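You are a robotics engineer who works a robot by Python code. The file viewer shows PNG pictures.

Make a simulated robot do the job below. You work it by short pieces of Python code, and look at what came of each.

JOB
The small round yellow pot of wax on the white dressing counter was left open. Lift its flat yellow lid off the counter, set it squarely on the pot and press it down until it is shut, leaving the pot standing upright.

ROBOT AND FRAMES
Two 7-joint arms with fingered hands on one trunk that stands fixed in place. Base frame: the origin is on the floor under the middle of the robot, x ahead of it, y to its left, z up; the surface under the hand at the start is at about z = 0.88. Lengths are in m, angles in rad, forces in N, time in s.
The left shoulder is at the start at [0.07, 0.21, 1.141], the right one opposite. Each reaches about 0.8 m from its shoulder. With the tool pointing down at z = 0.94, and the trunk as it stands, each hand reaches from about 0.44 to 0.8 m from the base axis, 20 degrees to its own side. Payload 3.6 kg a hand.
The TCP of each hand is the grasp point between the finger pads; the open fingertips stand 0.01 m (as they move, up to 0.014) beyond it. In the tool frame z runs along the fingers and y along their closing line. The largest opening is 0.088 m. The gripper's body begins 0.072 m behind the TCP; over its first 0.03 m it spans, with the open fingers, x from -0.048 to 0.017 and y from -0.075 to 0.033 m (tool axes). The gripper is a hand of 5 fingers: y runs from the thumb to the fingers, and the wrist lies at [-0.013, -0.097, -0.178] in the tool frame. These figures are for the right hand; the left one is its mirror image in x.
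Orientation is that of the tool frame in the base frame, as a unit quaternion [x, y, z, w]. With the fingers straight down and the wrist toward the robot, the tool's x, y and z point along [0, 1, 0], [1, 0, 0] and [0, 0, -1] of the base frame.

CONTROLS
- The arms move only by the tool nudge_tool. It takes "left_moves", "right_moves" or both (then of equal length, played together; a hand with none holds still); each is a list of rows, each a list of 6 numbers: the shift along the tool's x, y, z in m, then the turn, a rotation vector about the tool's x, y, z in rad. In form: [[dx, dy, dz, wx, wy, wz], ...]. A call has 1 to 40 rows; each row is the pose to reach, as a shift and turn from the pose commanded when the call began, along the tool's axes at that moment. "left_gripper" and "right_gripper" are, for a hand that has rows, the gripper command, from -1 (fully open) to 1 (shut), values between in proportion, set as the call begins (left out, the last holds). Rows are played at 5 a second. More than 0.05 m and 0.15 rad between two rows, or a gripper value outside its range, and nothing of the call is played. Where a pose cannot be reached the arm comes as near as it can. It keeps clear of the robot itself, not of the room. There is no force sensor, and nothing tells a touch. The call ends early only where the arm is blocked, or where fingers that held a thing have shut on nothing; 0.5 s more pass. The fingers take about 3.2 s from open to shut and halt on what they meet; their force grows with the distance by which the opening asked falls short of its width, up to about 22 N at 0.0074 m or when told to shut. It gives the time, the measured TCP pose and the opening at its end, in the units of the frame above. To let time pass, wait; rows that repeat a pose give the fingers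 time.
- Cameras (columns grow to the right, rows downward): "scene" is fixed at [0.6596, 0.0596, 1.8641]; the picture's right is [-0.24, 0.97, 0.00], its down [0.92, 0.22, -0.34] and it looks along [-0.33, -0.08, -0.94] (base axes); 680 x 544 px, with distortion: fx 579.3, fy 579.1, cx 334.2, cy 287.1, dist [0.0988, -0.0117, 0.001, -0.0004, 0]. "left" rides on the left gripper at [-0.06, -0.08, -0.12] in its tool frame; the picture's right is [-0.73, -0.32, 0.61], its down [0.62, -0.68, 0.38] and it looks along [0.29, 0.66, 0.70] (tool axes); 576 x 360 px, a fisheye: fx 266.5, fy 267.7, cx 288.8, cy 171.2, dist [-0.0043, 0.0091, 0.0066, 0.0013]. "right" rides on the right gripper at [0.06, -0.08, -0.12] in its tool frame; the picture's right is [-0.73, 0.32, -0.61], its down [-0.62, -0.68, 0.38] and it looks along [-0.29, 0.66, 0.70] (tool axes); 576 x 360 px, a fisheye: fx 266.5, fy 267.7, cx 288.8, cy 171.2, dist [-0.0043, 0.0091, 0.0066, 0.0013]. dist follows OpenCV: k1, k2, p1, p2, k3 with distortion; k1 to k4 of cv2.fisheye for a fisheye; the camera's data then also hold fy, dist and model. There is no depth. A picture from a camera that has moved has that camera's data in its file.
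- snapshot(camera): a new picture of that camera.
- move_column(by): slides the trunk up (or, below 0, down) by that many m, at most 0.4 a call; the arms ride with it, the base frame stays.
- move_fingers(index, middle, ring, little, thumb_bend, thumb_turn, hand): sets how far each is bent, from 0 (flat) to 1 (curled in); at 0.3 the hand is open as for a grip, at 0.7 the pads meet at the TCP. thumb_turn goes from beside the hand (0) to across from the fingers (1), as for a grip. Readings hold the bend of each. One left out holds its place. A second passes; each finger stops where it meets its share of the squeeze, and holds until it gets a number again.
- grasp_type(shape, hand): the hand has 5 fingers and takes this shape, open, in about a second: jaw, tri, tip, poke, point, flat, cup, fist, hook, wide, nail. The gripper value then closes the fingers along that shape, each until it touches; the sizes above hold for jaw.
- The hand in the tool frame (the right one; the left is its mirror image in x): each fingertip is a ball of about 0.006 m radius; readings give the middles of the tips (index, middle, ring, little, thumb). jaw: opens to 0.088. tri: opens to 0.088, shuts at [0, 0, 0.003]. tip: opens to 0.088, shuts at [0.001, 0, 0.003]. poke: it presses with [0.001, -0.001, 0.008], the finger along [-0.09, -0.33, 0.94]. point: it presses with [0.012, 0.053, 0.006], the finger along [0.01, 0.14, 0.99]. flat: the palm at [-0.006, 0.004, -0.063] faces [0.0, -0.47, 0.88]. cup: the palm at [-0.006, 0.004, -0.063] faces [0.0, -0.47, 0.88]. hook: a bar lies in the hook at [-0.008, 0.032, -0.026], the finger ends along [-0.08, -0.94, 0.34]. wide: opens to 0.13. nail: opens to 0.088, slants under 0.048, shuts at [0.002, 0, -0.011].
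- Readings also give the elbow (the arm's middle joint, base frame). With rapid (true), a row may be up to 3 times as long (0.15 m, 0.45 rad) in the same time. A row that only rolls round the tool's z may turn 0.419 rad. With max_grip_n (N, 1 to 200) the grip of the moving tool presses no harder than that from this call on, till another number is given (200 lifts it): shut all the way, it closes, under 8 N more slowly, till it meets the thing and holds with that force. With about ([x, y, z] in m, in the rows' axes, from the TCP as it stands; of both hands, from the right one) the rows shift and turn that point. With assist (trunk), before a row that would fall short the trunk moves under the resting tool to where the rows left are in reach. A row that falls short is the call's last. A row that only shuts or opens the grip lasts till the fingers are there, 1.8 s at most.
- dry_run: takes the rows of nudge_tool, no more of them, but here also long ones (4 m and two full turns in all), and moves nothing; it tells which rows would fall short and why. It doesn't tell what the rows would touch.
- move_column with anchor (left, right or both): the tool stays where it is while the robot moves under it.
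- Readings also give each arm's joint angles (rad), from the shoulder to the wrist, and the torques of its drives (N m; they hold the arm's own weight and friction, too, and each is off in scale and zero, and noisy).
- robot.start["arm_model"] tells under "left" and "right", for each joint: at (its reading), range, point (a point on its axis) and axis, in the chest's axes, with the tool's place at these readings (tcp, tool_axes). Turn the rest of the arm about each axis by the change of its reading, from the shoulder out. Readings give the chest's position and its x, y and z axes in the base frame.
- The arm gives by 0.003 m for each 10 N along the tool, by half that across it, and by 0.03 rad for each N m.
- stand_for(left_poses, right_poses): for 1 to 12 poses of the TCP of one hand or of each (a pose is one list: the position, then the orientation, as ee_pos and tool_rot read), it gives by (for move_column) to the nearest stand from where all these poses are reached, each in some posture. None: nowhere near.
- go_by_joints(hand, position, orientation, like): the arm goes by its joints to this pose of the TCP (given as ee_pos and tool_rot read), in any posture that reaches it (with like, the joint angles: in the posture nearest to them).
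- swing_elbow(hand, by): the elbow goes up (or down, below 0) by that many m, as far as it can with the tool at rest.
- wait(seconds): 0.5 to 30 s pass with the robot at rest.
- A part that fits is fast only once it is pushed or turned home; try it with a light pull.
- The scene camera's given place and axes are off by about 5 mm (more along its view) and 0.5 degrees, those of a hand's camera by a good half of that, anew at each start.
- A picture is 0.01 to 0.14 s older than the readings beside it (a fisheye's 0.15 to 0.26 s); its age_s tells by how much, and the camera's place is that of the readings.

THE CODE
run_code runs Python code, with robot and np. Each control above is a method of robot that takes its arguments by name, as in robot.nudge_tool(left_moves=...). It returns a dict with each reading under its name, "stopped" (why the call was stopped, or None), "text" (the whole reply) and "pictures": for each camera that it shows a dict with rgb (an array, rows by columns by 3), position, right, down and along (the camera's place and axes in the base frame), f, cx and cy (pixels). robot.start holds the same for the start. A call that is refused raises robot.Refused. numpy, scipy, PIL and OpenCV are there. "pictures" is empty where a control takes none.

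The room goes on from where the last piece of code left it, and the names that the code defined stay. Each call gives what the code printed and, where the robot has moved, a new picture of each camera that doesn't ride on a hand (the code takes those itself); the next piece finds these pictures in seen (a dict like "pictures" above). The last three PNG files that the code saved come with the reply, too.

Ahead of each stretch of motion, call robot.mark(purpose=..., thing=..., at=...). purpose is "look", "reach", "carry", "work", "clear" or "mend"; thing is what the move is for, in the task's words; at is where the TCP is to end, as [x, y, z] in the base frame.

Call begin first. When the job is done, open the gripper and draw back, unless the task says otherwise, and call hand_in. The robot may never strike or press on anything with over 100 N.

Request:
begin()

```text
The code runs in /workdir/runs/start0.
time_s: 0.0
left_ee_pos: [0.5573, 0.1133, 1.1274]
left_tool_rot: [0.706, 0.708, 0.0, -0.001]
left_grip_width: 0.0876
left_shape: jaw
left_bend: [0.3, 0.3, 0.3, 0.3, 0.3, 0.97]
left_fingertips: [[-0.0054, 0.0493, 0.0026], [0.0087, 0.0504, 0.0031], [0.0226, 0.0495, -0.0005], [0.0362, 0.0482, -0.0164], [-0.0001, -0.0502, 0.0012]]
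left_joint angles: [2.033, 0.646, -1.649, 1.744, -1.751, 1.412, -2.021]
left_joint torques: [12.17, -1.39, 5.93, -1.81, -0.38, -0.22, 0.08]
left_elbow: [0.3077, 0.3737, 1.2541]
right_ee_pos: [0.472, -0.317, 1.1427]
right_tool_rot: [0.707, 0.708, -0.001, -0.001]
right_grip_width: 0.0878
right_shape: jaw
right_bend: [0.3, 0.3, 0.3, 0.3, 0.3, 0.97]
right_fingertips: [[0.004, 0.0493, 0.0018], [-0.0091, 0.0501, 0.0028], [-0.0226, 0.0502, 0.0], [-0.0362, 0.048, -0.0154], [0.0005, -0.0507, 0.0013]]
right_joint angles: [-0.112, 2.101, 0.415, 2.004, 1.773, -1.052, 0.682]
right_joint torques: [6.22, 8.17, 4.86, -2.73, -0.43, 0.34, 0.05]
right_elbow: [0.1137, -0.47, 1.3047]
trunk travel left (down, up): [-0.677, 0.263]
chest position: [0.0032, -0.0008, 1.1413]
chest axes: [[1.0, 0.0, -0.0025], [0.0, 1.0, 0.0007], [0.0025, -0.0007, 1.0]]
at 0 s; pictures: scene
```

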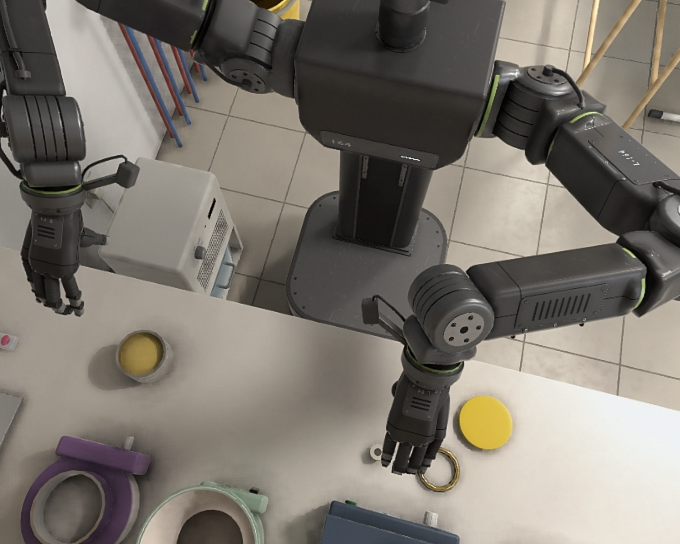

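```python
from PIL import Image
import cv2, json
print(robot.start.keys())
S=robot.snapshot(camera="scene")["pictures"]["scene"]
L=robot.snapshot(camera="left")["pictures"]["left"]
R=robot.snapshot(camera="right")["pictures"]["right"]
for p in (S,L,R): print({k:v for k,v in p.items() if k!='rgb'})
Image.fromarray(S['rgb']).resize((1360,1088),Image.LANCZOS).save('s.png')
Image.fromarray(L['rgb']).resize((1152,720),Image.LANCZOS).save('l.png')
Image.fromarray(R['rgb']).resize((1152,720),Image.LANCZOS).save('r.png')
print(robot.start['arm_model'])
```

```text
dict_keys(['stopped', 'text', 'time_s', 'left_ee_pos', 'left_tool_rot', 'left_grip_width', 'left_shape', 'left_bend', 'left_fingertips', 'left_joint angles', 'left_joint torques', 'left_elbow', 'right_ee_pos', 'right_tool_rot', 'right_grip_width', 'right_shape', 'right_bend', 'right_fingertips', 'right_joint angles', 'right_joint torques', 'right_elbow', 'trunk travel left (down, up)', 'chest position', 'chest axes', 'pictures', 'arm_model'])
{'position': array([0.6596, 0.0596, 1.8641]), 'right': array([-0.2364,  0.9717,  0.    ]), 'down': array([ 0.9155,  0.2227, -0.3351]), 'along': array([-0.3256, -0.0792, -0.9422]), 'f': 579.3, 'cx': 334.2, 'cy': 287.1, 'fy': 579.1, 'dist': array([ 0.0988, -0.0117,  0.001 , -0.0004,  0.    ]), 'model': 'radial', 'age_s': 0.102}
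{'position': array([0.4766, 0.0539, 1.2472]), 'right': array([-0.3239, -0.726 , -0.6067]), 'down': array([-0.6828,  0.6232, -0.3812]), 'along': array([ 0.6549,  0.2908, -0.6976]), 'f': 266.5, 'cx': 288.8, 'cy': 171.2, 'fy': 267.7, 'dist': array([-0.0043,  0.0091,  0.0066,  0.0013]), 'model': 'fisheye', 'age_s': 0.208}
{'position': array([ 0.392 , -0.2586,  1.2629]), 'right': array([ 0.3235, -0.7274,  0.6052]), 'down': array([-0.683 , -0.6222, -0.3826]), 'along': array([ 0.6549, -0.2896, -0.698 ]), 'f': 266.5, 'cx': 288.8, 'cy': 171.2, 'fy': 267.7, 'dist': array([-0.0043,  0.0091,  0.0066,  0.0013]), 'model': 'fisheye', 'age_s': 0.176}
{'left': {'at': [2.03313, 0.64577, -1.64864, 1.74446, -1.75109, 1.41215, -2.02196], 'range': [[-1.15192, 2.96706], [-0.40143, 2.56563], [-2.56563, 2.56563], [0.03491, 2.51327], [-2.86234, 2.86234], [-1.41372, 1.41372], [-3.00197, 3.00197]], 'point': [[0.0672, 0.1431, 0.0002], [0.0672, 0.211, 0.0002], [0.1329, 0.2665, 0.0331], [0.3028, 0.3726, 0.1157], [0.3671, 0.3031, 0.1396], [0.4541, 0.1272, 0.1664], [0.4873, 0.1272, 0.1226]], 'axis': [[0.0, -1.0, 0.0007], [-0.4483, 0.0006, 0.8939], [-0.7139, -0.602, -0.3576], [0.4051, 0.0615, -0.9122], [-0.4393, 0.8881, -0.1352], [0.7161, 0.4371, 0.5442], [-0.605, -0.0002, 0.7963]], 'slides': [False, False, False, False, False, False, False], 'tcp': [0.5517, 0.1146, -0.0111], 'tool_axes': [[-0.001, 1.0, -0.0006], [1.0, 0.001, 0.0039], [0.0039, -0.0006, -1.0]]}, 'right': {'at': [-0.11205, 2.10085, 0.41609, 2.00381, 1.7736, -1.05191, 0.68207], 'range': [[-1.15192, 2.96706], [-0.40143, 2.56563], [-2.56563, 2.56563], [0.03491, 2.51327], [-2.86234, 2.86234], [-1.41372, 1.41372], [-3.00197, 3.00197]], 'point': [[0.0672, -0.1416, 0.0004], [0.0672, -0.2095, 0.0005], [0.0723, -0.2889, 0.0468], [0.1117, -0.4682, 0.162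], [0.2027, -0.4374, 0.1794], [0.3684, -0.329, 0.1819], [0.4017, -0.329, 0.1381]], 'axis': [[0.0, -1.0, 0.0007], [-0.994, 0.0001, 0.1094], [0.0553, -0.8624, 0.5031], [-0.3154, 0.463, 0.8283], [0.8367, 0.5475, 0.0125], [0.5021, -0.776, 0.3817], [0.6048, -0.0003, -0.7963]], 'slides': [False, False, False, False, False, False, False], 'tcp': [0.466, -0.3165, 0.0044], 'tool_axes': [[-0.0002, 1.0, -0.0006], [1.0, 0.0002, 0.0038], [0.0038, -0.0006, -1.0]]}}
at 0 s; pictures: s.png, l.png, r.png
```

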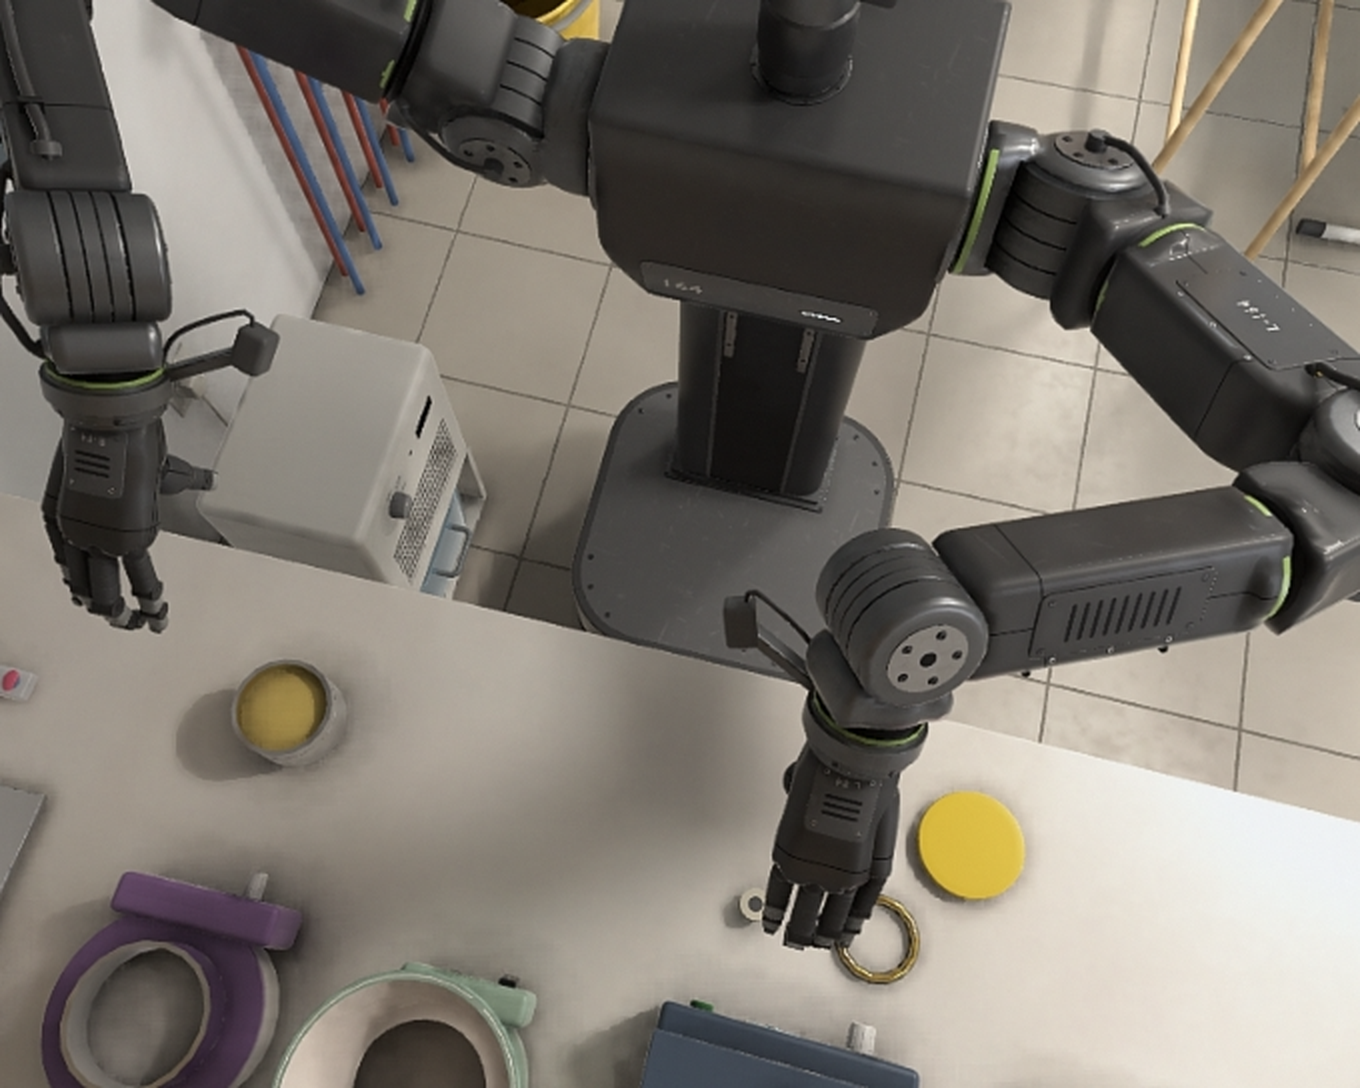

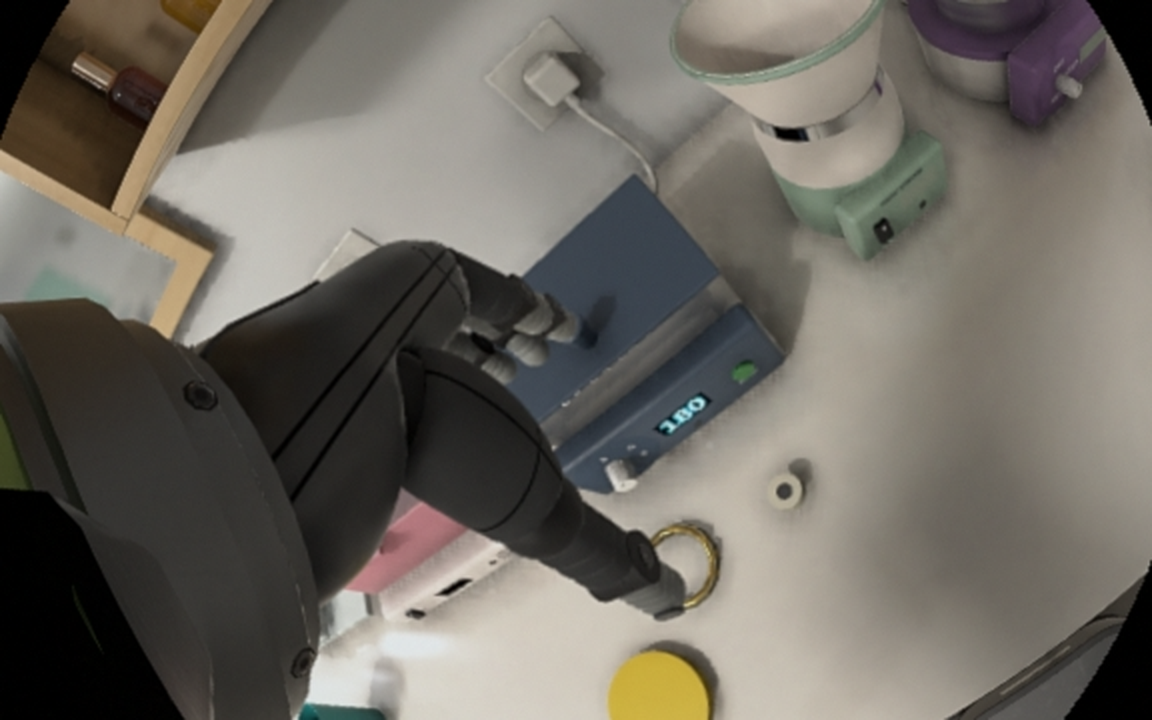

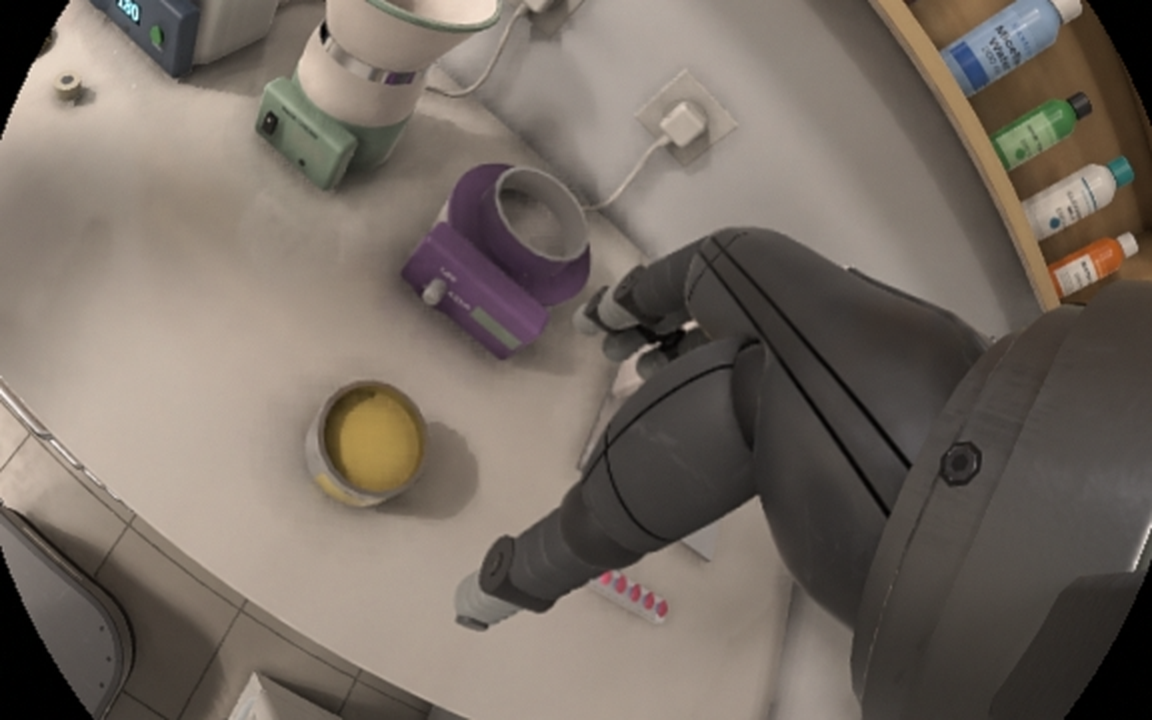

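```python
from scipy.spatial.transform import Rotation as Rot
from scipy.optimize import least_squares
def Kmat(p): return np.array([[p['f'],0,p['cx']],[0,p['fy'],p['cy']],[0,0,1.]])
def Rc(p): return np.array([p['right'],p['down'],p['along']])
def proj(p,P):
    P=np.atleast_2d(np.array(P,float)); Q=(P-p['position'])@Rc(p).T
    if p['model']=='fisheye':
        r=np.hypot(Q[:,0],Q[:,1]); th=np.arctan2(r,Q[:,2]); k=p['dist']
        td=th*(1+k[0]*th**2+k[1]*th**4+k[2]*th**6+k[3]*th**8)
        s=td/np.maximum(r,1e-12)
        return np.c_[p['cx']+p['f']*Q[:,0]*s,p['cy']+p['fy']*Q[:,1]*s]
    return cv2.projectPoints(Q.reshape(-1,1,3),np.zeros(3),np.zeros(3),Kmat(p),np.array(p['dist']))[0].reshape(-1,2)
def ray(p,uv):
    uv=np.array(uv,float).reshape(-1,1,2)
    if p['model']=='fisheye': n=cv2.fisheye.undistortPoints(uv,Kmat(p),np.array(p['dist']).reshape(4,1))
    else: n=cv2.undistortPoints(uv,Kmat(p),np.array(p['dist']))
    n=n.reshape(-1,2); d=np.c_[n,np.ones(len(n))]@Rc(p)
    return d/np.linalg.norm(d,axis=1)[:,None]
def onz(p,uv,z):
    d=ray(p,uv); t=(z-p['position'][2])/d[:,2]; return p['position']+d*t[:,None]
def tri(obs):
    A=np.zeros((3,3));b=np.zeros(3)
    for p,uv in obs:
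        d=ray(p,uv)[0];M=np.eye(3)-np.outer(d,d);A+=M;b+=M@p['position']
    X=np.linalg.solve(A,b)
    return X,[np.linalg.norm(np.cross(X-p['position'],ray(p,uv)[0])) for p,uv in obs]
def crop(p,c,h,k=8):
    x0=int(c[0]-h);y0=int(c[1]-h)
    im=Image.fromarray(p['rgb']).crop((x0,y0,x0+2*h,y0+2*h)).resize((2*h*k,2*h*k),Image.BICUBIC)
    return im
def side(ims,name):
    W=sum(i.width for i in ims);H=max(i.height for i in ims);o=Image.new('RGB',(W,H));x=0
    for i in ims:o.paste(i,(x,0));x+=i.width
    o.save(name)
side([crop(S,(145,356),40),crop(R,(185,222),40)],'pot.png')
side([crop(S,(486,422),40),crop(L,(330,345),40)],'lid.png')
print(tri([(S,(140.3,353)),(R,(187,220))]))
print(tri([(S,(486,422.5)),(L,(329.5,352))]))
print(tri([(S,(378,452)),(L,(392,245.5)),(R,(33,41.5))]))
print(onz(S,[(459,422),(512.5,422),(486,395.5),(486,449.5)],0.89))
```

```text
(array([ 0.52095431, -0.29741893,  0.92876056]), [np.float64(0.0014093659835630753), np.float64(0.0014093659835632704)])
(array([0.49024053, 0.27654283, 0.87293789]), [np.float64(0.00131481288082713), np.float64(0.0013148128808270817)])
(array([0.58020562, 0.11190831, 0.8942018 ]), [np.float64(0.0005576553739394195), np.float64(0.0005961590419083011), np.float64(5.236623330097893e-05)])
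[[0.50198102 0.2310769  0.89      ]
 [0.48065064 0.31464988 0.89      ]
 [0.4487589  0.26733675 0.89      ]
 [0.53375547 0.2793513  0.89      ]]
at 0 s; pictures: pot.png, lid.png
```

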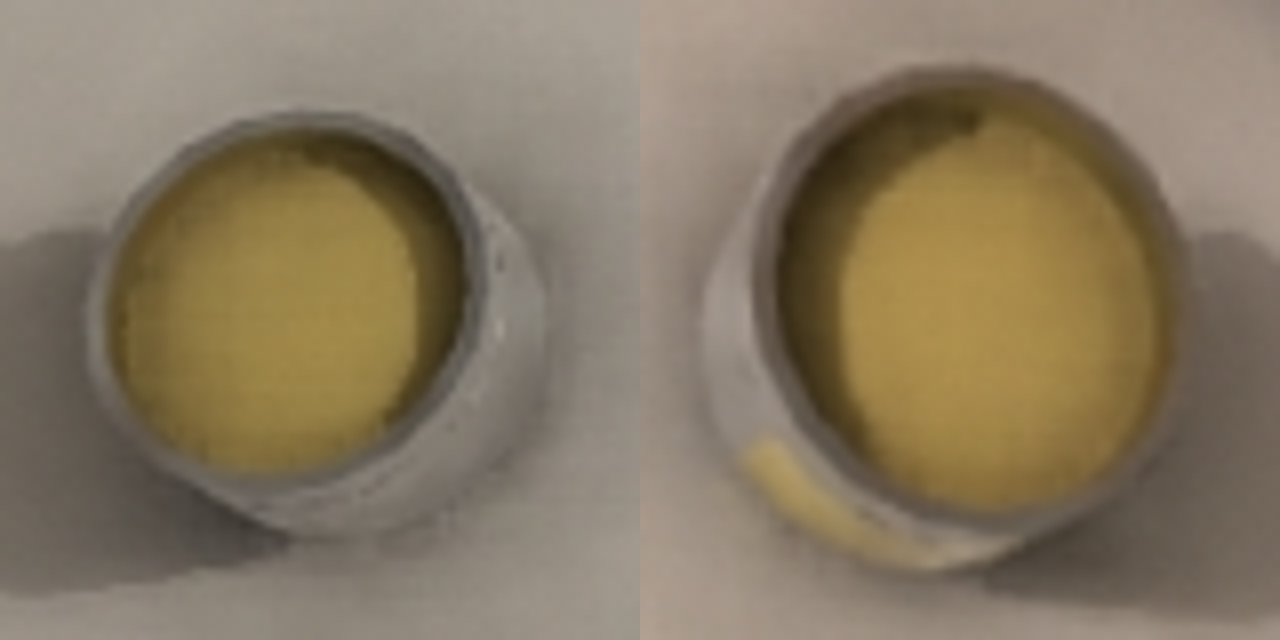

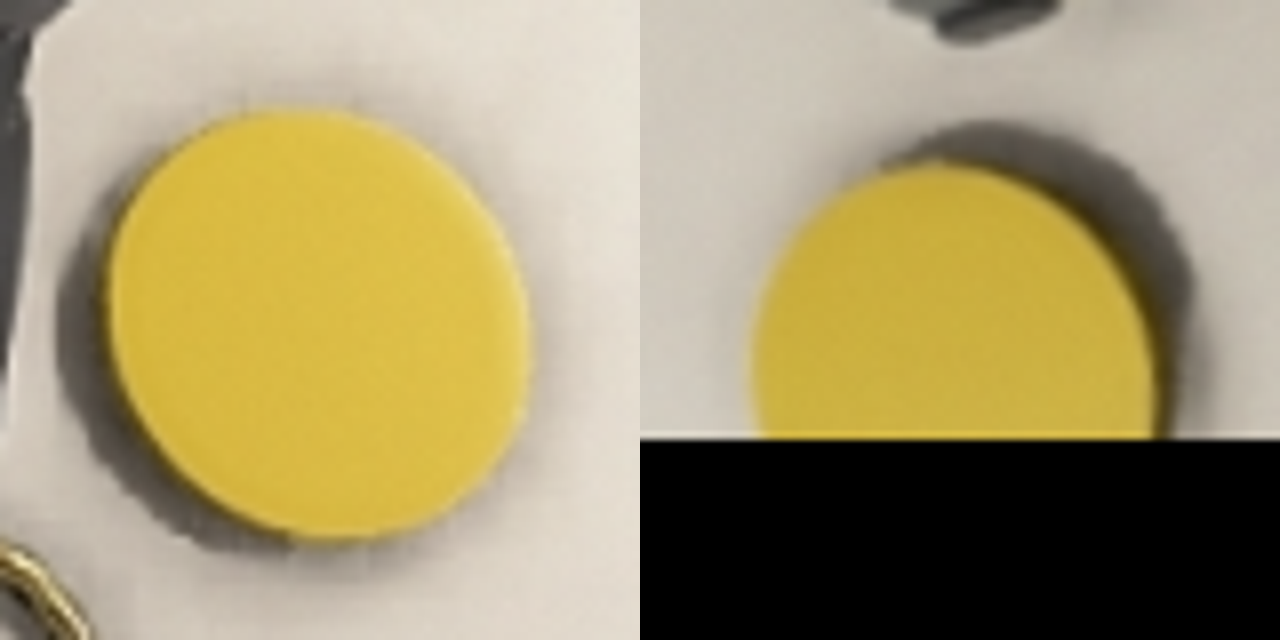

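```python
from scipy.ndimage import map_coordinates, gaussian_filter
def avg(cam,n=6):
    ps=[robot.snapshot(camera=cam)["pictures"][cam] for _ in range(n)]
    p=dict(ps[-1]); p['rgbf']=np.mean([q['rgb'].astype(float) for q in ps],0); p['rgb']=np.clip(p['rgbf']+.5,0,255).astype(np.uint8)
    p['sd']=np.std([q['rgb'].astype(float) for q in ps],0).mean()
    return p
S0=avg('scene');L0=avg('left');R0=avg('right')
print(S0['sd'],L0['sd'],R0['sd'])
def yellow_edge(p,c,r0,r1,n=72):
    im=p['rgb'].astype(float); y=(im[...,0]+im[...,1])/2-im[...,2]
    out=[]
    for a in np.linspace(0,2*np.pi,n,endpoint=False):
        rs=np.arange(r0,r1,0.1);u=c[0]+rs*np.cos(a);v=c[1]+rs*np.sin(a)
        ok=(v<im.shape[0]-1)&(u<im.shape[1]-1)&(u>0)&(v>0)
        if ok.sum()<5: continue
        u=u[ok];v=v[ok]
        s=map_coordinates(y,[v,u],order=1); 
        if s.min()>0.45*s[0]: continue
        th=(s[:10].mean()+s.min())/2
        i=np.argmax(s<th); out.append((u[i],v[i]))
    return np.array(out)
eS=yellow_edge(S0,(486,422),20,32); eL=yellow_edge(L0,(329,350),15,32)
def circfit(P):
    A=np.c_[2*P[:,0],2*P[:,1],np.ones(len(P))];s=np.linalg.lstsq(A,(P[:,:2]**2).sum(1),rcond=None)[0]
    r=np.sqrt(s[2]+s[0]**2+s[1]**2);return s[0],s[1],r,np.std(np.hypot(P[:,0]-s[0],P[:,1]-s[1]))
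for z in (0.87,0.88,0.89,0.9):
    print(z,np.round(circfit(onz(S0,eS,z)),4),np.round(circfit(onz(L0,eL,z)),4))
def quat(yaw,Rextra=None):
    M=Rot.from_euler('z',yaw)*Rot.from_matrix(np.array([[0,1,0],[1,0,0],[0,0,-1.]]).T)
    return M.as_quat().tolist()
for yaw in (0,-20,-40,-60,-80):
    q=quat(np.radians(yaw))
    print('L',yaw,robot.stand_for(left_poses=[[0.52,-0.297,0.93]+q,[0.52,-0.297,0.98]+q])['text'][:200])
for yaw in (40,20,0,-20,-40):
    q=quat(np.radians(yaw))
    print('L lid',yaw,robot.stand_for(left_poses=[[0.49,0.275,0.89]+q,[0.49,0.275,0.98]+q])['text'][:200])
for yaw in (0,20,40,60,80):
    q=quat(np.radians(yaw))
    print('R',yaw,robot.stand_for(right_poses=[[0.49,0.275,0.89]+q,[0.49,0.275,0.98]+q])['text'][:200])
side([crop(S0,(145,356),40),crop(R0,(185,222),40)],'pot.png')
```

```text
0.6630872985355719 2.4921322466100024 5.896324711573682
0.87 [4.876e-01 2.761e-01 4.350e-02 1.000e-04] [4.917e-01 2.810e-01 4.480e-02 1.000e-04]
0.88 [4.894e-01 2.739e-01 4.300e-02 1.000e-04] [4.913e-01 2.750e-01 4.360e-02 1.000e-04]
0.89 [4.911e-01 2.718e-01 4.260e-02 1.000e-04] [4.909e-01 2.690e-01 4.240e-02 1.000e-04]
0.9 [4.928e-01 2.696e-01 4.220e-02 1.000e-04] [4.905e-01 2.629e-01 4.130e-02 1.000e-04]
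L 0 by: None
L -20 by: None
L -40 by: None
L -60 by: None
L -80 by: None
L lid 40 by: 0.0
L lid 20 by: 0.0
L lid 0 by: 0.0
L lid -20 by: 0.0
L lid -40 by: 0.0
R 0 by: None
R 20 by: None
R 40 by: 0.0
R 60 by: 0.0
R 80 by: None
at 0 s; pictures: scene, pot.png
```

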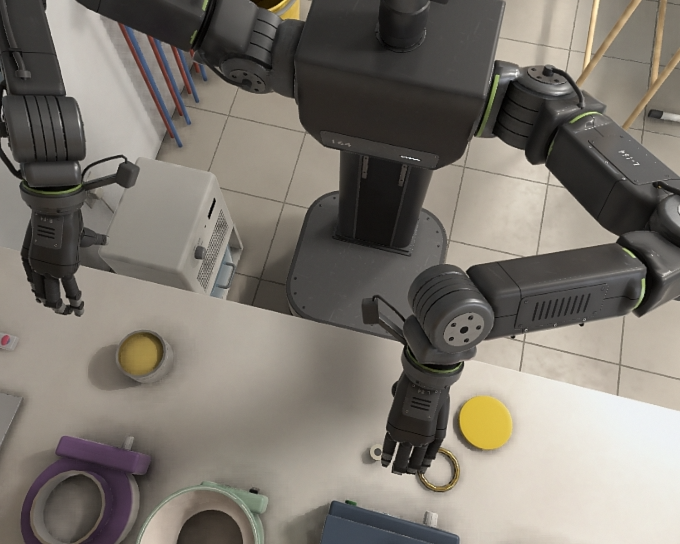

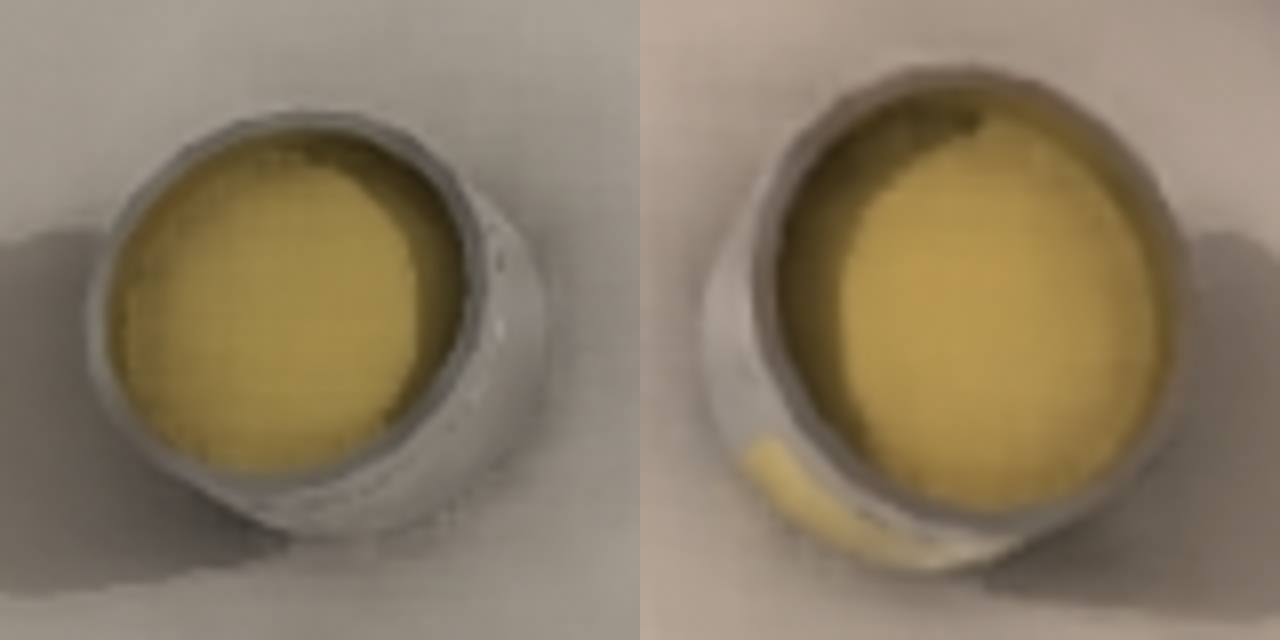

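```python
R0m=Rot.from_matrix(np.array([[0,1,0],[1,0,0],[0,0,-1.]]).T)
def ori(yaw_deg): return Rot.from_euler('z',np.radians(yaw_deg))*R0m
st=robot.start
cmd={h:(np.array(st[h+'_ee_pos']),Rot.from_quat(st[h+'_tool_rot'])) for h in ('left','right')}
def rows(h,poses):
    p0,r0=cmd[h]
    return [np.r_[r0.inv().apply(np.array(p)-p0),(r0.inv()*r).as_rotvec()].tolist() for p,r in poses]
print(onz(S0,[(439,470),(461,470),(378,452),(330,503),(459,535),(680,410),(300,317)],0.885))
print(onz(L0,[(170,357),(170,310),(195,308)],0.885))
for yaw in (30,35,40,45,50,55,60,65,70):
    rp=[((0.48,0.0,1.06),ori(yaw/2)),((0.49,0.273,0.95),ori(yaw)),((0.49,0.273,0.888),ori(yaw))]
    lp=[((0.49,0.40,1.127),ori(0)),((0.47,0.47,1.127),ori(0)),((0.47,0.47,1.127),ori(0))]
    try: print(yaw,robot.dry_run(right_moves=rows('right',rp),left_moves=rows('left',lp))['text'])
    except robot.Refused as e: print(yaw,'ref',e)
```

```text
[[ 0.58240593  0.21281166  0.885     ]
 [ 0.57379935  0.24656929  0.885     ]
 [ 0.57933025  0.11295556  0.885     ]
 [ 0.67117896  0.05570691  0.885     ]
 [ 0.66672575  0.25767707  0.885     ]
 [ 0.39360438  0.56986024  0.885     ]
 [ 0.38976748 -0.06798775  0.885     ]]
[[0.59476927 0.72435952 0.885     ]
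 [0.71689429 0.68285433 0.885     ]
 [0.68253513 0.56386972 0.885     ]]
30 right hand would fall short: row 1, 2, 3 (row 1: joint 1, 2 at its end (1 is at the shoulder); short by 0.035 m and 0.017 rad; another posture of the arm reaches the last pose; with assist the robot looks for a place from which the rows are in reach)
left fingertips at the last pose, as now bent (base frame): [[0.518, 0.466, 1.125], [0.519, 0.48, 1.124], [0.519, 0.494, 1.127], [0.517, 0.507, 1.143], [0.419, 0.471, 1.126]]
right fingertips at the last pose, as now bent (base frame): [[0.53, 0.302, 0.887], [0.538, 0.29, 0.886], [0.545, 0.278, 0.889], [0.549, 0.266, 0.905], [0.446, 0.248, 0.888]]
35 right hand would fall short: row 1, 2, 3 (row 1: joint 1, 2 at its end (1 is at the shoulder); short by 0.032 m and 0.035 rad; another posture of the arm reaches the last pose; with assist the robot looks for a place from which the rows are in reach)
left fingertips at the last pose, as now bent (base frame): [[0.518, 0.466, 1.125], [0.519, 0.48, 1.124], [0.519, 0.494, 1.127], [0.517, 0.507, 1.143], [0.419, 0.471, 1.126]]
right fingertips at the last pose, as now bent (base frame): [[0.527, 0.305, 0.887], [0.536, 0.294, 0.886], [0.544, 0.283, 0.889], [0.55, 0.271, 0.905], [0.449, 0.244, 0.888]]
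40 right hand would fall short: row 1, 2, 3 (row 1: joint 1, 2 at its end (1 is at the shoulder); short by 0.028 m and 0.035 rad; another posture of the arm reaches the last pose; with assist the robot looks for a place from which the rows are in reach)
left fingertips at the last pose, as now bent (base frame): [[0.518, 0.466, 1.125], [0.519, 0.48, 1.124], [0.519, 0.494, 1.127], [0.517, 0.507, 1.143], [0.419, 0.471, 1.126]]
right fingertips at the last pose, as now bent (base frame): [[0.524, 0.308, 0.887], [0.534, 0.298, 0.886], [0.543, 0.287, 0.889], [0.55, 0.276, 0.905], [0.451, 0.241, 0.888]]
45 right hand would fall short: row 1, 2, 3 (row 1: joint 1, 2 at its end (1 is at the shoulder); short by 0.026 m and 0.035 rad; another posture of the arm reaches the last pose; with assist the robot looks for a place from which the rows are in reach)
left fingertips at the last pose, as now bent (base frame): [[0.518, 0.466, 1.125], [0.519, 0.48, 1.124], [0.519, 0.494, 1.127], [0.517, 0.507, 1.143], [0.419, 0.471, 1.126]]
right fingertips at the last pose, as now bent (base frame): [[0.521, 0.311, 0.887], [0.532, 0.302, 0.886], [0.541, 0.292, 0.889], [0.549, 0.281, 0.905], [0.454, 0.237, 0.888]]
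50 right hand would fall short: row 1, 2, 3 (row 1: joint 1, 2 at its end (1 is at the shoulder); short by 0.021 m and 0.017 rad; another posture of the arm reaches the last pose; with assist the robot looks for a place from which the rows are in reach)
left fingertips at the last pose, as now bent (base frame): [[0.518, 0.466, 1.125], [0.519, 0.48, 1.124], [0.519, 0.494, 1.127], [0.517, 0.507, 1.143], [0.419, 0.471, 1.126]]
right fingertips at the last pose, as now bent (base frame): [[0.517, 0.313, 0.887], [0.529, 0.305, 0.886], [0.54, 0.296, 0.889], [0.548, 0.286, 0.905], [0.458, 0.235, 0.888]]
55 right hand would fall short: row 1, 2, 3 (row 1: joint 1, 2 at its end (1 is at the shoulder); short by 0.018 m and 0.017 rad; another posture of the arm reaches the last pose; with assist the robot looks for a place from which the rows are in reach)
left fingertips at the last pose, as now bent (base frame): [[0.518, 0.466, 1.125], [0.519, 0.48, 1.124], [0.519, 0.494, 1.127], [0.517, 0.507, 1.143], [0.419, 0.471, 1.126]]
right fingertips at the last pose, as now bent (base frame): [[0.514, 0.316, 0.887], [0.526, 0.309, 0.886], [0.537, 0.3, 0.889], [0.547, 0.291, 0.905], [0.461, 0.232, 0.888]]
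60 right hand would fall short: row 1, 2, 3 (row 1: joint 1, 2 at its end (1 is at the shoulder); short by 0.014 m and 0.017 rad; another posture of the arm reaches the last pose; with assist the robot looks for a place from which the rows are in reach)
left fingertips at the last pose, as now bent (base frame): [[0.518, 0.466, 1.125], [0.519, 0.48, 1.124], [0.519, 0.494, 1.127], [0.517, 0.507, 1.143], [0.419, 0.471, 1.126]]
right fingertips at the last pose, as now bent (base frame): [[0.51, 0.318, 0.887], [0.523, 0.312, 0.886], [0.535, 0.305, 0.889], [0.545, 0.296, 0.905], [0.465, 0.229, 0.888]]
65 right hand would fall short: row 1, 2, 3 (row 1: joint 1, 2 at its end (1 is at the shoulder); short by 0.012 m and 0.017 rad; another posture of the arm reaches the last pose; with assist the robot looks for a place from which the rows are in reach)
left fingertips at the last pose, as now bent (base frame): [[0.518, 0.466, 1.125], [0.519, 0.48, 1.124], [0.519, 0.494, 1.127], [0.517, 0.507, 1.143], [0.419, 0.471, 1.126]]
right fingertips at the last pose, as now bent (base frame): [[0.506, 0.319, 0.887], [0.519, 0.314, 0.886], [0.532, 0.308, 0.889], [0.543, 0.301, 0.905], [0.469, 0.227, 0.888]]
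70 right hand would fall short: row 1, 2, 3 (row 1: joint 1, 2 at its end (1 is at the shoulder); short by 0.01 m and 0.017 rad; another posture of the arm reaches the last pose; with assist the robot looks for a place from which the rows are in reach)
left fingertips at the last pose, as now bent (base frame): [[0.518, 0.466, 1.125], [0.519, 0.48, 1.124], [0.519, 0.494, 1.127], [0.517, 0.507, 1.143], [0.419, 0.471, 1.126]]
right fingertips at the last pose, as now bent (base frame): [[0.502, 0.321, 0.887], [0.515, 0.317, 0.886], [0.529, 0.312, 0.889], [0.54, 0.306, 0.905], [0.473, 0.226, 0.888]]
at 0 s; pictures: scene
```

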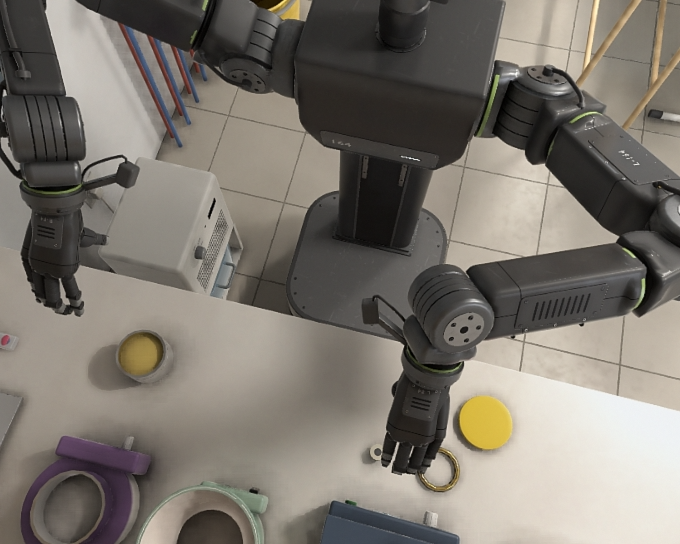

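```python
AM=robot.start['arm_model']
chest=np.array(st['chest position']); CA=np.array(st['chest axes']).T
def fk(h,q,dz=0,full=False):
    m=AM[h];T=np.eye(4);pts=[]
    for i in range(7):
        a=np.array(m['axis'][i]);a/=np.linalg.norm(a);p=np.array(m['point'][i])
        pts.append(T[:3,:3]@p+T[:3,3])
        Ri=cv2.Rodrigues(a*(q[i]-m['at'][i]))[0];Ti=np.eye(4);Ti[:3,:3]=Ri;Ti[:3,3]=p-Ri@p;T=T@Ti
    P=T[:3,:3]@np.array(m['tcp'])+T[:3,3];M=T[:3,:3]@np.array(m['tool_axes']).T
    o=chest+[0,0,dz]
    if full: return o+CA@P,CA@M,[o+CA@x for x in pts]
    return o+CA@P,CA@M
print(fk('right',AM['right']['at']))
rng=np.array(AM['right']['range'])
def ik(h,P,Rr,q0,dz=0,w=1e-3):
    Mt=Rr.as_matrix()
    def f(q):
        p,M=fk(h,q,dz);return np.r_[p-P,0.3*cv2.Rodrigues(M@Mt.T)[0].ravel(),w*(q-q0)]
    s=least_squares(f,np.clip(q0,rng[:,0]+1e-3,rng[:,1]-1e-3),bounds=(rng[:,0],rng[:,1]),max_nfev=60)
    return s.x,np.linalg.norm(s.fun[:6])
np.set_printoptions(precision=3,suppress=True,linewidth=200)
rs=np.random.RandomState(0)
for name,P,yaw in (('lid',(0.49,0.273,0.89),50),('pot',(0.52,-0.297,0.93),0),('start',(0.472,-0.317,1.1427),0)):
    sol=[]
    for k in range(40):
        q,e=ik('right',np.array(P),ori(yaw),rs.uniform(rng[:,0],rng[:,1]))
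        if e<1e-3: sol.append(np.r_[q,fk('right',q,full=True)[2][3],np.min(np.minimum(q-rng[:,0],rng[:,1]-q))])
    sol=np.array(sol);print(name);print(sol[np.argsort(sol[:,9])])
```

```text
(array([ 0.469211  , -0.31730308,  1.14431345]), array([[-2.01500000e-04,  1.00000950e+00,  1.30000000e-03],
       [ 1.00000042e+00,  1.97340000e-04,  1.00000000e-04],
       [ 1.00500000e-04,  1.30014000e-03, -1.00000992e+00]]))
lid
[[ 1.023 -0.401 -1.065  1.036  0.541 -1.222  0.316  0.31  -0.067  1.011  0.   ]
 [ 1.023 -0.401 -1.065  1.036  0.541 -1.222  0.316  0.31  -0.067  1.011  0.   ]
 [ 1.023 -0.401 -1.065  1.036  0.541 -1.222  0.316  0.31  -0.067  1.012  0.   ]
 [ 1.023 -0.401 -1.065  1.036  0.542 -1.222  0.317  0.31  -0.067  1.012  0.   ]
 [ 1.023 -0.401 -1.065  1.036  0.542 -1.222  0.317  0.31  -0.067  1.012  0.   ]
 [ 1.023 -0.401 -1.065  1.036  0.542 -1.222  0.317  0.31  -0.067  1.012  0.   ]
 [ 1.023 -0.401 -1.065  1.035  0.542 -1.222  0.317  0.31  -0.067  1.012  0.   ]
 [ 1.024 -0.401 -1.066  1.035 -2.599  1.221 -2.825  0.31  -0.067  1.012  0.   ]
 [ 1.025 -0.4   -1.069  1.036  0.545 -1.221  0.319  0.311 -0.067  1.012  0.001]
 [ 1.085 -0.373 -1.157  1.035  0.634 -1.185  0.376  0.32  -0.074  1.023  0.028]
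 [ 1.106 -0.365 -1.189  1.036  0.665 -1.171  0.396  0.323 -0.076  1.027  0.037]
 [ 1.167 -0.345 -1.277  1.035 -2.39   1.13  -2.693  0.331 -0.08   1.039  0.056]
 [ 1.212 -0.334 -1.342  1.035 -2.328  1.097 -2.657  0.335 -0.083  1.049  0.068]
 [ 1.29  -0.321 -1.453  1.036  0.919 -1.037  0.543  0.342 -0.086  1.066  0.081]
 [ 1.322 -0.318 -1.499  1.036  0.963 -1.011  0.565  0.345 -0.087  1.074  0.084]
 [ 1.456 -0.321 -1.687  1.035 -1.998  0.895 -2.496  0.35  -0.086  1.106  0.081]
 [ 1.669 -0.377 -1.996  1.035  1.461 -0.684  0.727  0.346 -0.073  1.157  0.025]
 [ 1.711 -0.396 -2.058  1.035 -1.607  0.639 -2.409  0.343 -0.068  1.166  0.006]
 [ 1.722 -0.401 -2.075  1.035 -1.586  0.627 -2.409  0.342 -0.067  1.169  0.   ]
 [ 1.722 -0.401 -2.076  1.035  1.555 -0.626  0.734  0.342 -0.067  1.169  0.   ]
 [ 1.722 -0.401 -2.076  1.035  1.555 -0.626  0.733  0.342 -0.067  1.169  0.   ]]
pot
[[ 0.62   1.014 -0.496  2.018  0.838 -1.414  0.645  0.192 -0.464  1.015  0.   ]
 [ 0.62   1.014 -0.496  2.018  0.838 -1.414  0.645  0.192 -0.464  1.015  0.   ]
 [ 0.62   1.014 -0.496  2.018  0.838 -1.414  0.645  0.192 -0.464  1.015  0.   ]
 [ 0.62   1.015 -0.496  2.018  0.838 -1.414  0.645  0.192 -0.464  1.015  0.   ]
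 [ 0.62   1.015 -0.496  2.018  0.838 -1.414  0.646  0.192 -0.464  1.015  0.   ]
 [ 0.62   1.015 -0.496  2.018  0.838 -1.414  0.645  0.192 -0.464  1.015  0.   ]
 [ 0.62   1.015 -0.496  2.018  0.838 -1.414  0.646  0.192 -0.464  1.015  0.   ]
 [ 0.621  1.014 -0.496  2.018 -2.303  1.414 -2.496  0.192 -0.464  1.015  0.   ]
 [ 0.621  1.015 -0.497  2.018 -2.303  1.414 -2.496  0.192 -0.464  1.015  0.   ]
 [ 0.809  1.137 -0.765  2.018 -2.234  1.292 -2.392  0.191 -0.48   1.055  0.121]
 [ 0.82   1.142 -0.781  2.018  0.911 -1.287  0.754  0.191 -0.481  1.057  0.127]
 [ 1.762  1.231 -1.906  2.018  1.029 -0.982  0.983  0.198 -0.49   1.156  0.432]
 [-1.143  1.954  0.951  2.018  1.049 -0.897  1.044  0.202 -0.486  1.183  0.009]
 [ 2.28   1.058 -2.566  2.018 -2.069  0.736 -1.974  0.211 -0.47   1.23   0.   ]
 [-0.802  2.134  0.484  2.018  1.073 -0.681  1.214  0.214 -0.462  1.245  0.349]
 [-0.709  2.265  0.312  2.018  1.058 -0.551  1.338  0.224 -0.44   1.278  0.3  ]
 [ 2.193 -0.401  2.442  2.018  2.077  0.815  1.31   0.319 -0.108  1.292  0.   ]
 [ 2.193 -0.401  2.442  2.018  2.077  0.815  1.31   0.319 -0.108  1.292  0.   ]
 [ 2.193 -0.401  2.442  2.018  2.078  0.815  1.31   0.319 -0.108  1.292  0.   ]
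 [ 2.193 -0.401  2.443  2.018  2.077  0.815  1.31   0.319 -0.108  1.292  0.   ]
 [ 2.193 -0.401  2.443  2.018 -1.065 -0.815 -1.831  0.319 -0.108  1.292  0.   ]
 [-0.674  2.352  0.225  2.018  1.028 -0.47   1.435  0.23  -0.424  1.296  0.214]
 [-0.657  2.412  0.172  2.018 -2.147  0.416 -1.629  0.235 -0.411  1.308  0.154]
 [ 2.28  -0.291  2.566  2.018  2.068  0.689  1.209  0.313 -0.137  1.317  0.   ]
 [ 2.28  -0.291  2.566  2.018  2.068  0.689  1.209  0.313 -0.137  1.317  0.   ]
 [ 2.28  -0.291  2.566  2.018 -1.074 -0.689 -1.932  0.313 -0.137  1.317  0.   ]
 [-0.635  2.566  0.053  2.018  0.811 -0.287  1.808  0.247 -0.376  1.332  0.   ]
 [-0.635  2.566  0.053  2.018  0.811 -0.287  1.808  0.247 -0.376  1.332  0.   ]
 [-0.635  2.566  0.053  2.018  0.812 -0.287  1.807  0.247 -0.376  1.332  0.   ]]
start
[[ 2.338  1.28  -1.844  1.997  1.538 -1.414  0.715  0.159 -0.496  1.216  0.   ]
 [ 2.338  1.28  -1.844  1.997  1.538 -1.414  0.715  0.159 -0.496  1.216  0.   ]
 [ 2.338  1.279 -1.844  1.997  1.538 -1.414  0.715  0.159 -0.496  1.216  0.   ]
 [ 2.339  1.279 -1.844  1.997  1.538 -1.414  0.715  0.159 -0.496  1.216  0.   ]
 [ 2.339  1.279 -1.844  1.997  1.538 -1.414  0.715  0.159 -0.496  1.216  0.   ]
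 [ 2.339  1.279 -1.845  1.997  1.538 -1.414  0.715  0.159 -0.496  1.216  0.   ]
 [ 2.339  1.279 -1.844  1.996 -1.604  1.414 -2.427  0.159 -0.496  1.216  0.   ]
 [-0.744  1.868  1.228  1.997 -1.592  1.395 -2.426  0.156 -0.496  1.22   0.019]
 [-0.724  1.87   1.205  1.997  1.553 -1.389  0.716  0.155 -0.496  1.222  0.025]
 [-0.616  1.885  1.077  1.997  1.575 -1.351  0.716  0.15  -0.494  1.231  0.063]
 [ 2.71   1.214 -2.29   1.996 -1.52   1.274 -2.428  0.141 -0.49   1.249  0.14 ]
 [ 2.814  1.176 -2.424  1.996 -1.485  1.218 -2.432  0.135 -0.486  1.263  0.142]
 [-0.229  2.018  0.581  1.997  1.701 -1.149  0.702  0.127 -0.48   1.279  0.265]
 [-0.054  2.217  0.279  1.997  1.866 -0.926  0.646  0.109 -0.451  1.331  0.349]
 [-0.024  2.298  0.197  1.997 -1.2    0.843 -2.533  0.104 -0.436  1.349  0.267]
 [ 0.006  2.464  0.06   1.997  2.128 -0.686  0.496  0.098 -0.401  1.382  0.101]
 [ 0.009  2.566 -0.013  1.997  2.276 -0.6    0.391  0.097 -0.378  1.399  0.   ]
 [ 0.009  2.566 -0.013  1.997  2.275 -0.6    0.391  0.097 -0.378  1.399  0.   ]
 [ 2.749 -0.401  2.34   1.996  1.267  0.916  1.845  0.2   -0.11   1.402  0.   ]
 [ 2.749 -0.401  2.34   1.996  1.267  0.916  1.845  0.2   -0.11   1.402  0.   ]
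 [ 2.749 -0.401  2.34   1.996 -1.875 -0.916 -1.296  0.2   -0.11   1.402  0.   ]
 [ 2.749 -0.401  2.34   1.996  1.267  0.916  1.845  0.2   -0.11   1.402  0.   ]
 [ 2.749 -0.401  2.34   1.996  1.267  0.916  1.845  0.2   -0.11   1.402  0.   ]
 [ 2.749 -0.401  2.34   1.996 -1.875 -0.916 -1.296  0.2   -0.11   1.402  0.   ]
 [ 2.749 -0.401  2.341  1.996 -1.875 -0.916 -1.296  0.2   -0.11   1.402  0.   ]
 [ 2.848 -0.299  2.47   1.996  1.135  0.781  1.914  0.179 -0.137  1.421  0.095]
 [ 2.88  -0.258  2.515  1.996  1.078  0.734  1.949  0.171 -0.148  1.426  0.051]
 [ 2.916 -0.208  2.566  1.996 -2.141 -0.678 -1.142  0.162 -0.162  1.432  0.   ]
 [ 2.916 -0.208  2.566  1.996  1.001  0.678  2.     0.162 -0.163  1.432  0.   ]]
at 0 s; pictures: none, as the robot has not moved
```

```python
q0=np.array(AM['right']['at'])
def showpath(q0,q1,n=11):
    for s in np.linspace(0,1,n):
        p,M,pts=fk('right',q0+(q1-q0)*s,full=True)
        print(round(s,2),p,'z',M[:,2],'y',M[:,1],'elb',pts[3],'wr',pts[5])
for P,yaw in (((0.48,0.26,0.98),50),((0.47,0.2,1.0),48),((0.45,0.0,1.05),30)):
    q1,e=ik('right',np.array(P),ori(yaw),np.array([1.45,-0.2,-1.5,1.1,1.1,-1.0,0.6]))
    print(P,q1,e);showpath(q0,q1)
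# appliances
print('steamer rim near',tri([(S0,(195,487)),(L0,(400,34))]))
print('purple top',tri([(S0,(68,508)),(R0,(271,107))]))
print('green switch',tri([(S0,(254,491)),(R0,(134,61)),(L0,(441,115))]))
print('purple knob',tri([(S0,(130,439)),(R0,(216,148)),(L0,(537,45))]))
print('blue knob',tri([(S0,(431,514)),(L0,(312,241))]))
```

```text
(0.48, 0.26, 0.98) [ 1.564 -0.248 -1.505  1.193  1.167 -1.094  0.648] 2.876484145892044e-06
0.0 [ 0.469 -0.317  1.144] z [ 0.001  0.    -1.   ] y [1.    0.    0.001] elb [ 0.115 -0.469  1.303] wr [ 0.372 -0.33   1.322]
0.1 [ 0.476 -0.383  1.124] z [ 0.063  0.192 -0.979] y [ 0.986 -0.162  0.031] elb [ 0.093 -0.502  1.238] wr [ 0.367 -0.414  1.292]
0.2 [ 0.488 -0.413  1.077] z [ 0.095  0.374 -0.923] y [ 0.968 -0.251 -0.002] elb [ 0.094 -0.517  1.167] wr [ 0.374 -0.466  1.237]
0.3 [ 0.512 -0.398  1.021] z [ 0.083  0.531 -0.843] y [ 0.965 -0.255 -0.065] elb [ 0.119 -0.512  1.099] wr [ 0.401 -0.478  1.17 ]
0.4 [ 0.546 -0.338  0.973] z [ 0.02   0.646 -0.763] y [ 0.977 -0.176 -0.123] elb [ 0.163 -0.488  1.044] wr [ 0.445 -0.445  1.112]
0.5 [ 0.577 -0.242  0.945] z [-0.085  0.7   -0.709] y [ 0.988 -0.034 -0.152] elb [ 0.219 -0.447  1.011] wr [ 0.495 -0.372  1.077]
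0.6 [ 0.594 -0.125  0.94 ] z [-0.205  0.681 -0.703] y [ 0.979  0.145 -0.146] elb [ 0.278 -0.391  1.002] wr [ 0.535 -0.27   1.07 ]
0.7 [ 0.588 -0.005  0.95 ] z [-0.298  0.584 -0.756] y [ 0.936  0.332 -0.112] elb [ 0.328 -0.325  1.017] wr [ 0.552 -0.15   1.087]
0.8 [0.56  0.105 0.965] z [-0.314  0.419 -0.852] y [ 0.86   0.506 -0.068] elb [ 0.362 -0.252  1.051] wr [ 0.538 -0.028  1.117]
0.9 [0.52  0.194 0.976] z [-0.217  0.212 -0.953] y [ 0.757  0.652 -0.028] elb [ 0.373 -0.178  1.095] wr [0.493 0.084 1.144]
1.0 [0.48 0.26 0.98] z [ 0.  0. -1.] y [0.643 0.766 0.   ] elb [ 0.361 -0.107  1.141] wr [0.427 0.178 1.158]
(0.47, 0.2, 1.0) [ 1.576 -0.041 -1.461  1.496  1.138 -1.191  0.76 ] 2.827012518598279e-06
0.0 [ 0.469 -0.317  1.144] z [ 0.001  0.    -1.   ] y [1.    0.    0.001] elb [ 0.115 -0.469  1.303] wr [ 0.372 -0.33   1.322]
0.1 [ 0.47  -0.375  1.124] z [ 0.048  0.165 -0.985] y [ 0.989 -0.145  0.024] elb [ 0.093 -0.5    1.244] wr [ 0.364 -0.403  1.295]
0.2 [ 0.478 -0.399  1.084] z [ 0.072  0.327 -0.942] y [ 0.975 -0.222 -0.002] elb [ 0.091 -0.515  1.179] wr [ 0.368 -0.447  1.248]
0.3 [ 0.496 -0.385  1.037] z [ 0.06   0.471 -0.88 ] y [ 0.974 -0.222 -0.052] elb [ 0.112 -0.515  1.117] wr [ 0.389 -0.458  1.193]
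0.4 [ 0.523 -0.333  0.998] z [ 0.008  0.579 -0.816] y [ 0.984 -0.15  -0.097] elb [ 0.151 -0.498  1.065] wr [ 0.424 -0.431  1.145]
0.5 [ 0.55  -0.251  0.976] z [-0.078  0.633 -0.77 ] y [ 0.993 -0.021 -0.117] elb [ 0.203 -0.466  1.031] wr [ 0.466 -0.371  1.116]
0.6 [ 0.565 -0.15   0.972] z [-0.176  0.621 -0.764] y [ 0.984  0.144 -0.109] elb [ 0.26  -0.421  1.02 ] wr [ 0.502 -0.284  1.111]
0.7 [ 0.562 -0.043  0.981] z [-0.25   0.539 -0.805] y [ 0.944  0.321 -0.079] elb [ 0.312 -0.365  1.03 ] wr [ 0.518 -0.18   1.125]
0.8 [0.54  0.056 0.994] z [-0.263  0.393 -0.881] y [ 0.872  0.488 -0.042] elb [ 0.353 -0.302  1.058] wr [ 0.508 -0.071  1.149]
0.9 [0.506 0.139 1.001] z [-0.183  0.204 -0.962] y [ 0.776  0.631 -0.013] elb [ 0.375 -0.236  1.1  ] wr [0.471 0.032 1.17 ]
1.0 [0.47 0.2  1.  ] z [-0. -0. -1.] y [ 0.669  0.743 -0.   ] elb [ 0.376 -0.169  1.146] wr [0.415 0.12  1.178]
(0.45, 0.0, 1.05) [ 1.662  0.547 -1.371  2.099  1.207 -1.414  1.049] 7.890565939038592e-06
0.0 [ 0.469 -0.317  1.144] z [ 0.001  0.    -1.   ] y [1.    0.    0.001] elb [ 0.115 -0.469  1.303] wr [ 0.372 -0.33   1.322]
0.1 [ 0.458 -0.358  1.129] z [ 0.019  0.106 -0.994] y [ 0.993 -0.119  0.007] elb [ 0.091 -0.493  1.262] wr [ 0.357 -0.378  1.303]
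0.2 [ 0.452 -0.374  1.102] z [ 0.026  0.219 -0.975] y [ 0.983 -0.183 -0.015] elb [ 0.082 -0.509  1.215] wr [ 0.35  -0.407  1.275]
0.3 [ 0.455 -0.365  1.074] z [ 0.017  0.324 -0.946] y [ 0.98  -0.192 -0.048] elb [ 0.09  -0.517  1.168] wr [ 0.354 -0.415  1.243]
0.4 [ 0.465 -0.332  1.05 ] z [-0.011  0.407 -0.913] y [ 0.986 -0.148 -0.078] elb [ 0.114 -0.515  1.127] wr [ 0.369 -0.402  1.215]
0.5 [ 0.477 -0.283  1.036] z [-0.054  0.454 -0.889] y [ 0.994 -0.063 -0.093] elb [ 0.15  -0.505  1.097] wr [ 0.389 -0.368  1.198]
0.6 [ 0.485 -0.221  1.033] z [-0.103  0.456 -0.884] y [ 0.995  0.049 -0.091] elb [ 0.195 -0.486  1.081] wr [ 0.407 -0.318  1.193]
0.7 [ 0.487 -0.156  1.037] z [-0.14   0.407 -0.903] y [ 0.982  0.175 -0.074] elb [ 0.242 -0.459  1.082] wr [ 0.418 -0.257  1.199]
0.8 [ 0.479 -0.094  1.043] z [-0.145  0.309 -0.94 ] y [ 0.953  0.298 -0.049] elb [ 0.286 -0.426  1.099] wr [ 0.416 -0.189  1.211]
0.9 [ 0.465 -0.04   1.049] z [-0.1    0.169 -0.98 ] y [ 0.912  0.409 -0.023] elb [ 0.322 -0.388  1.13 ] wr [ 0.4   -0.121  1.223]
1.0 [0.45 0.   1.05] z [-0. -0. -1.] y [ 0.866  0.5   -0.   ] elb [ 0.346 -0.345  1.172] wr [ 0.372 -0.059  1.228]
steamer rim near (array([ 0.699, -0.088,  1.058]), [np.float64(0.031131132669010547), np.float64(0.031131132669010568)])
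purple top (array([ 0.758, -0.3  ,  0.968]), [np.float64(0.0012825484313349468), np.float64(0.0012825484313349178)])
green switch (array([ 0.681, -0.059,  0.911]), [np.float64(0.002164505936130353), np.float64(0.0009481570187307467), np.float64(0.0015411598680803037)])
purple knob (array([ 0.654, -0.271,  0.911]), [np.float64(0.0022780262131929523), np.float64(0.0018481472475686087), np.float64(0.0024402950909248617)])
blue knob (array([0.649, 0.207, 0.915]), [np.float64(9.175489818600329e-05), np.float64(9.175489818595494e-05)])
at 0 s; pictures: none, as the robot has not moved
```

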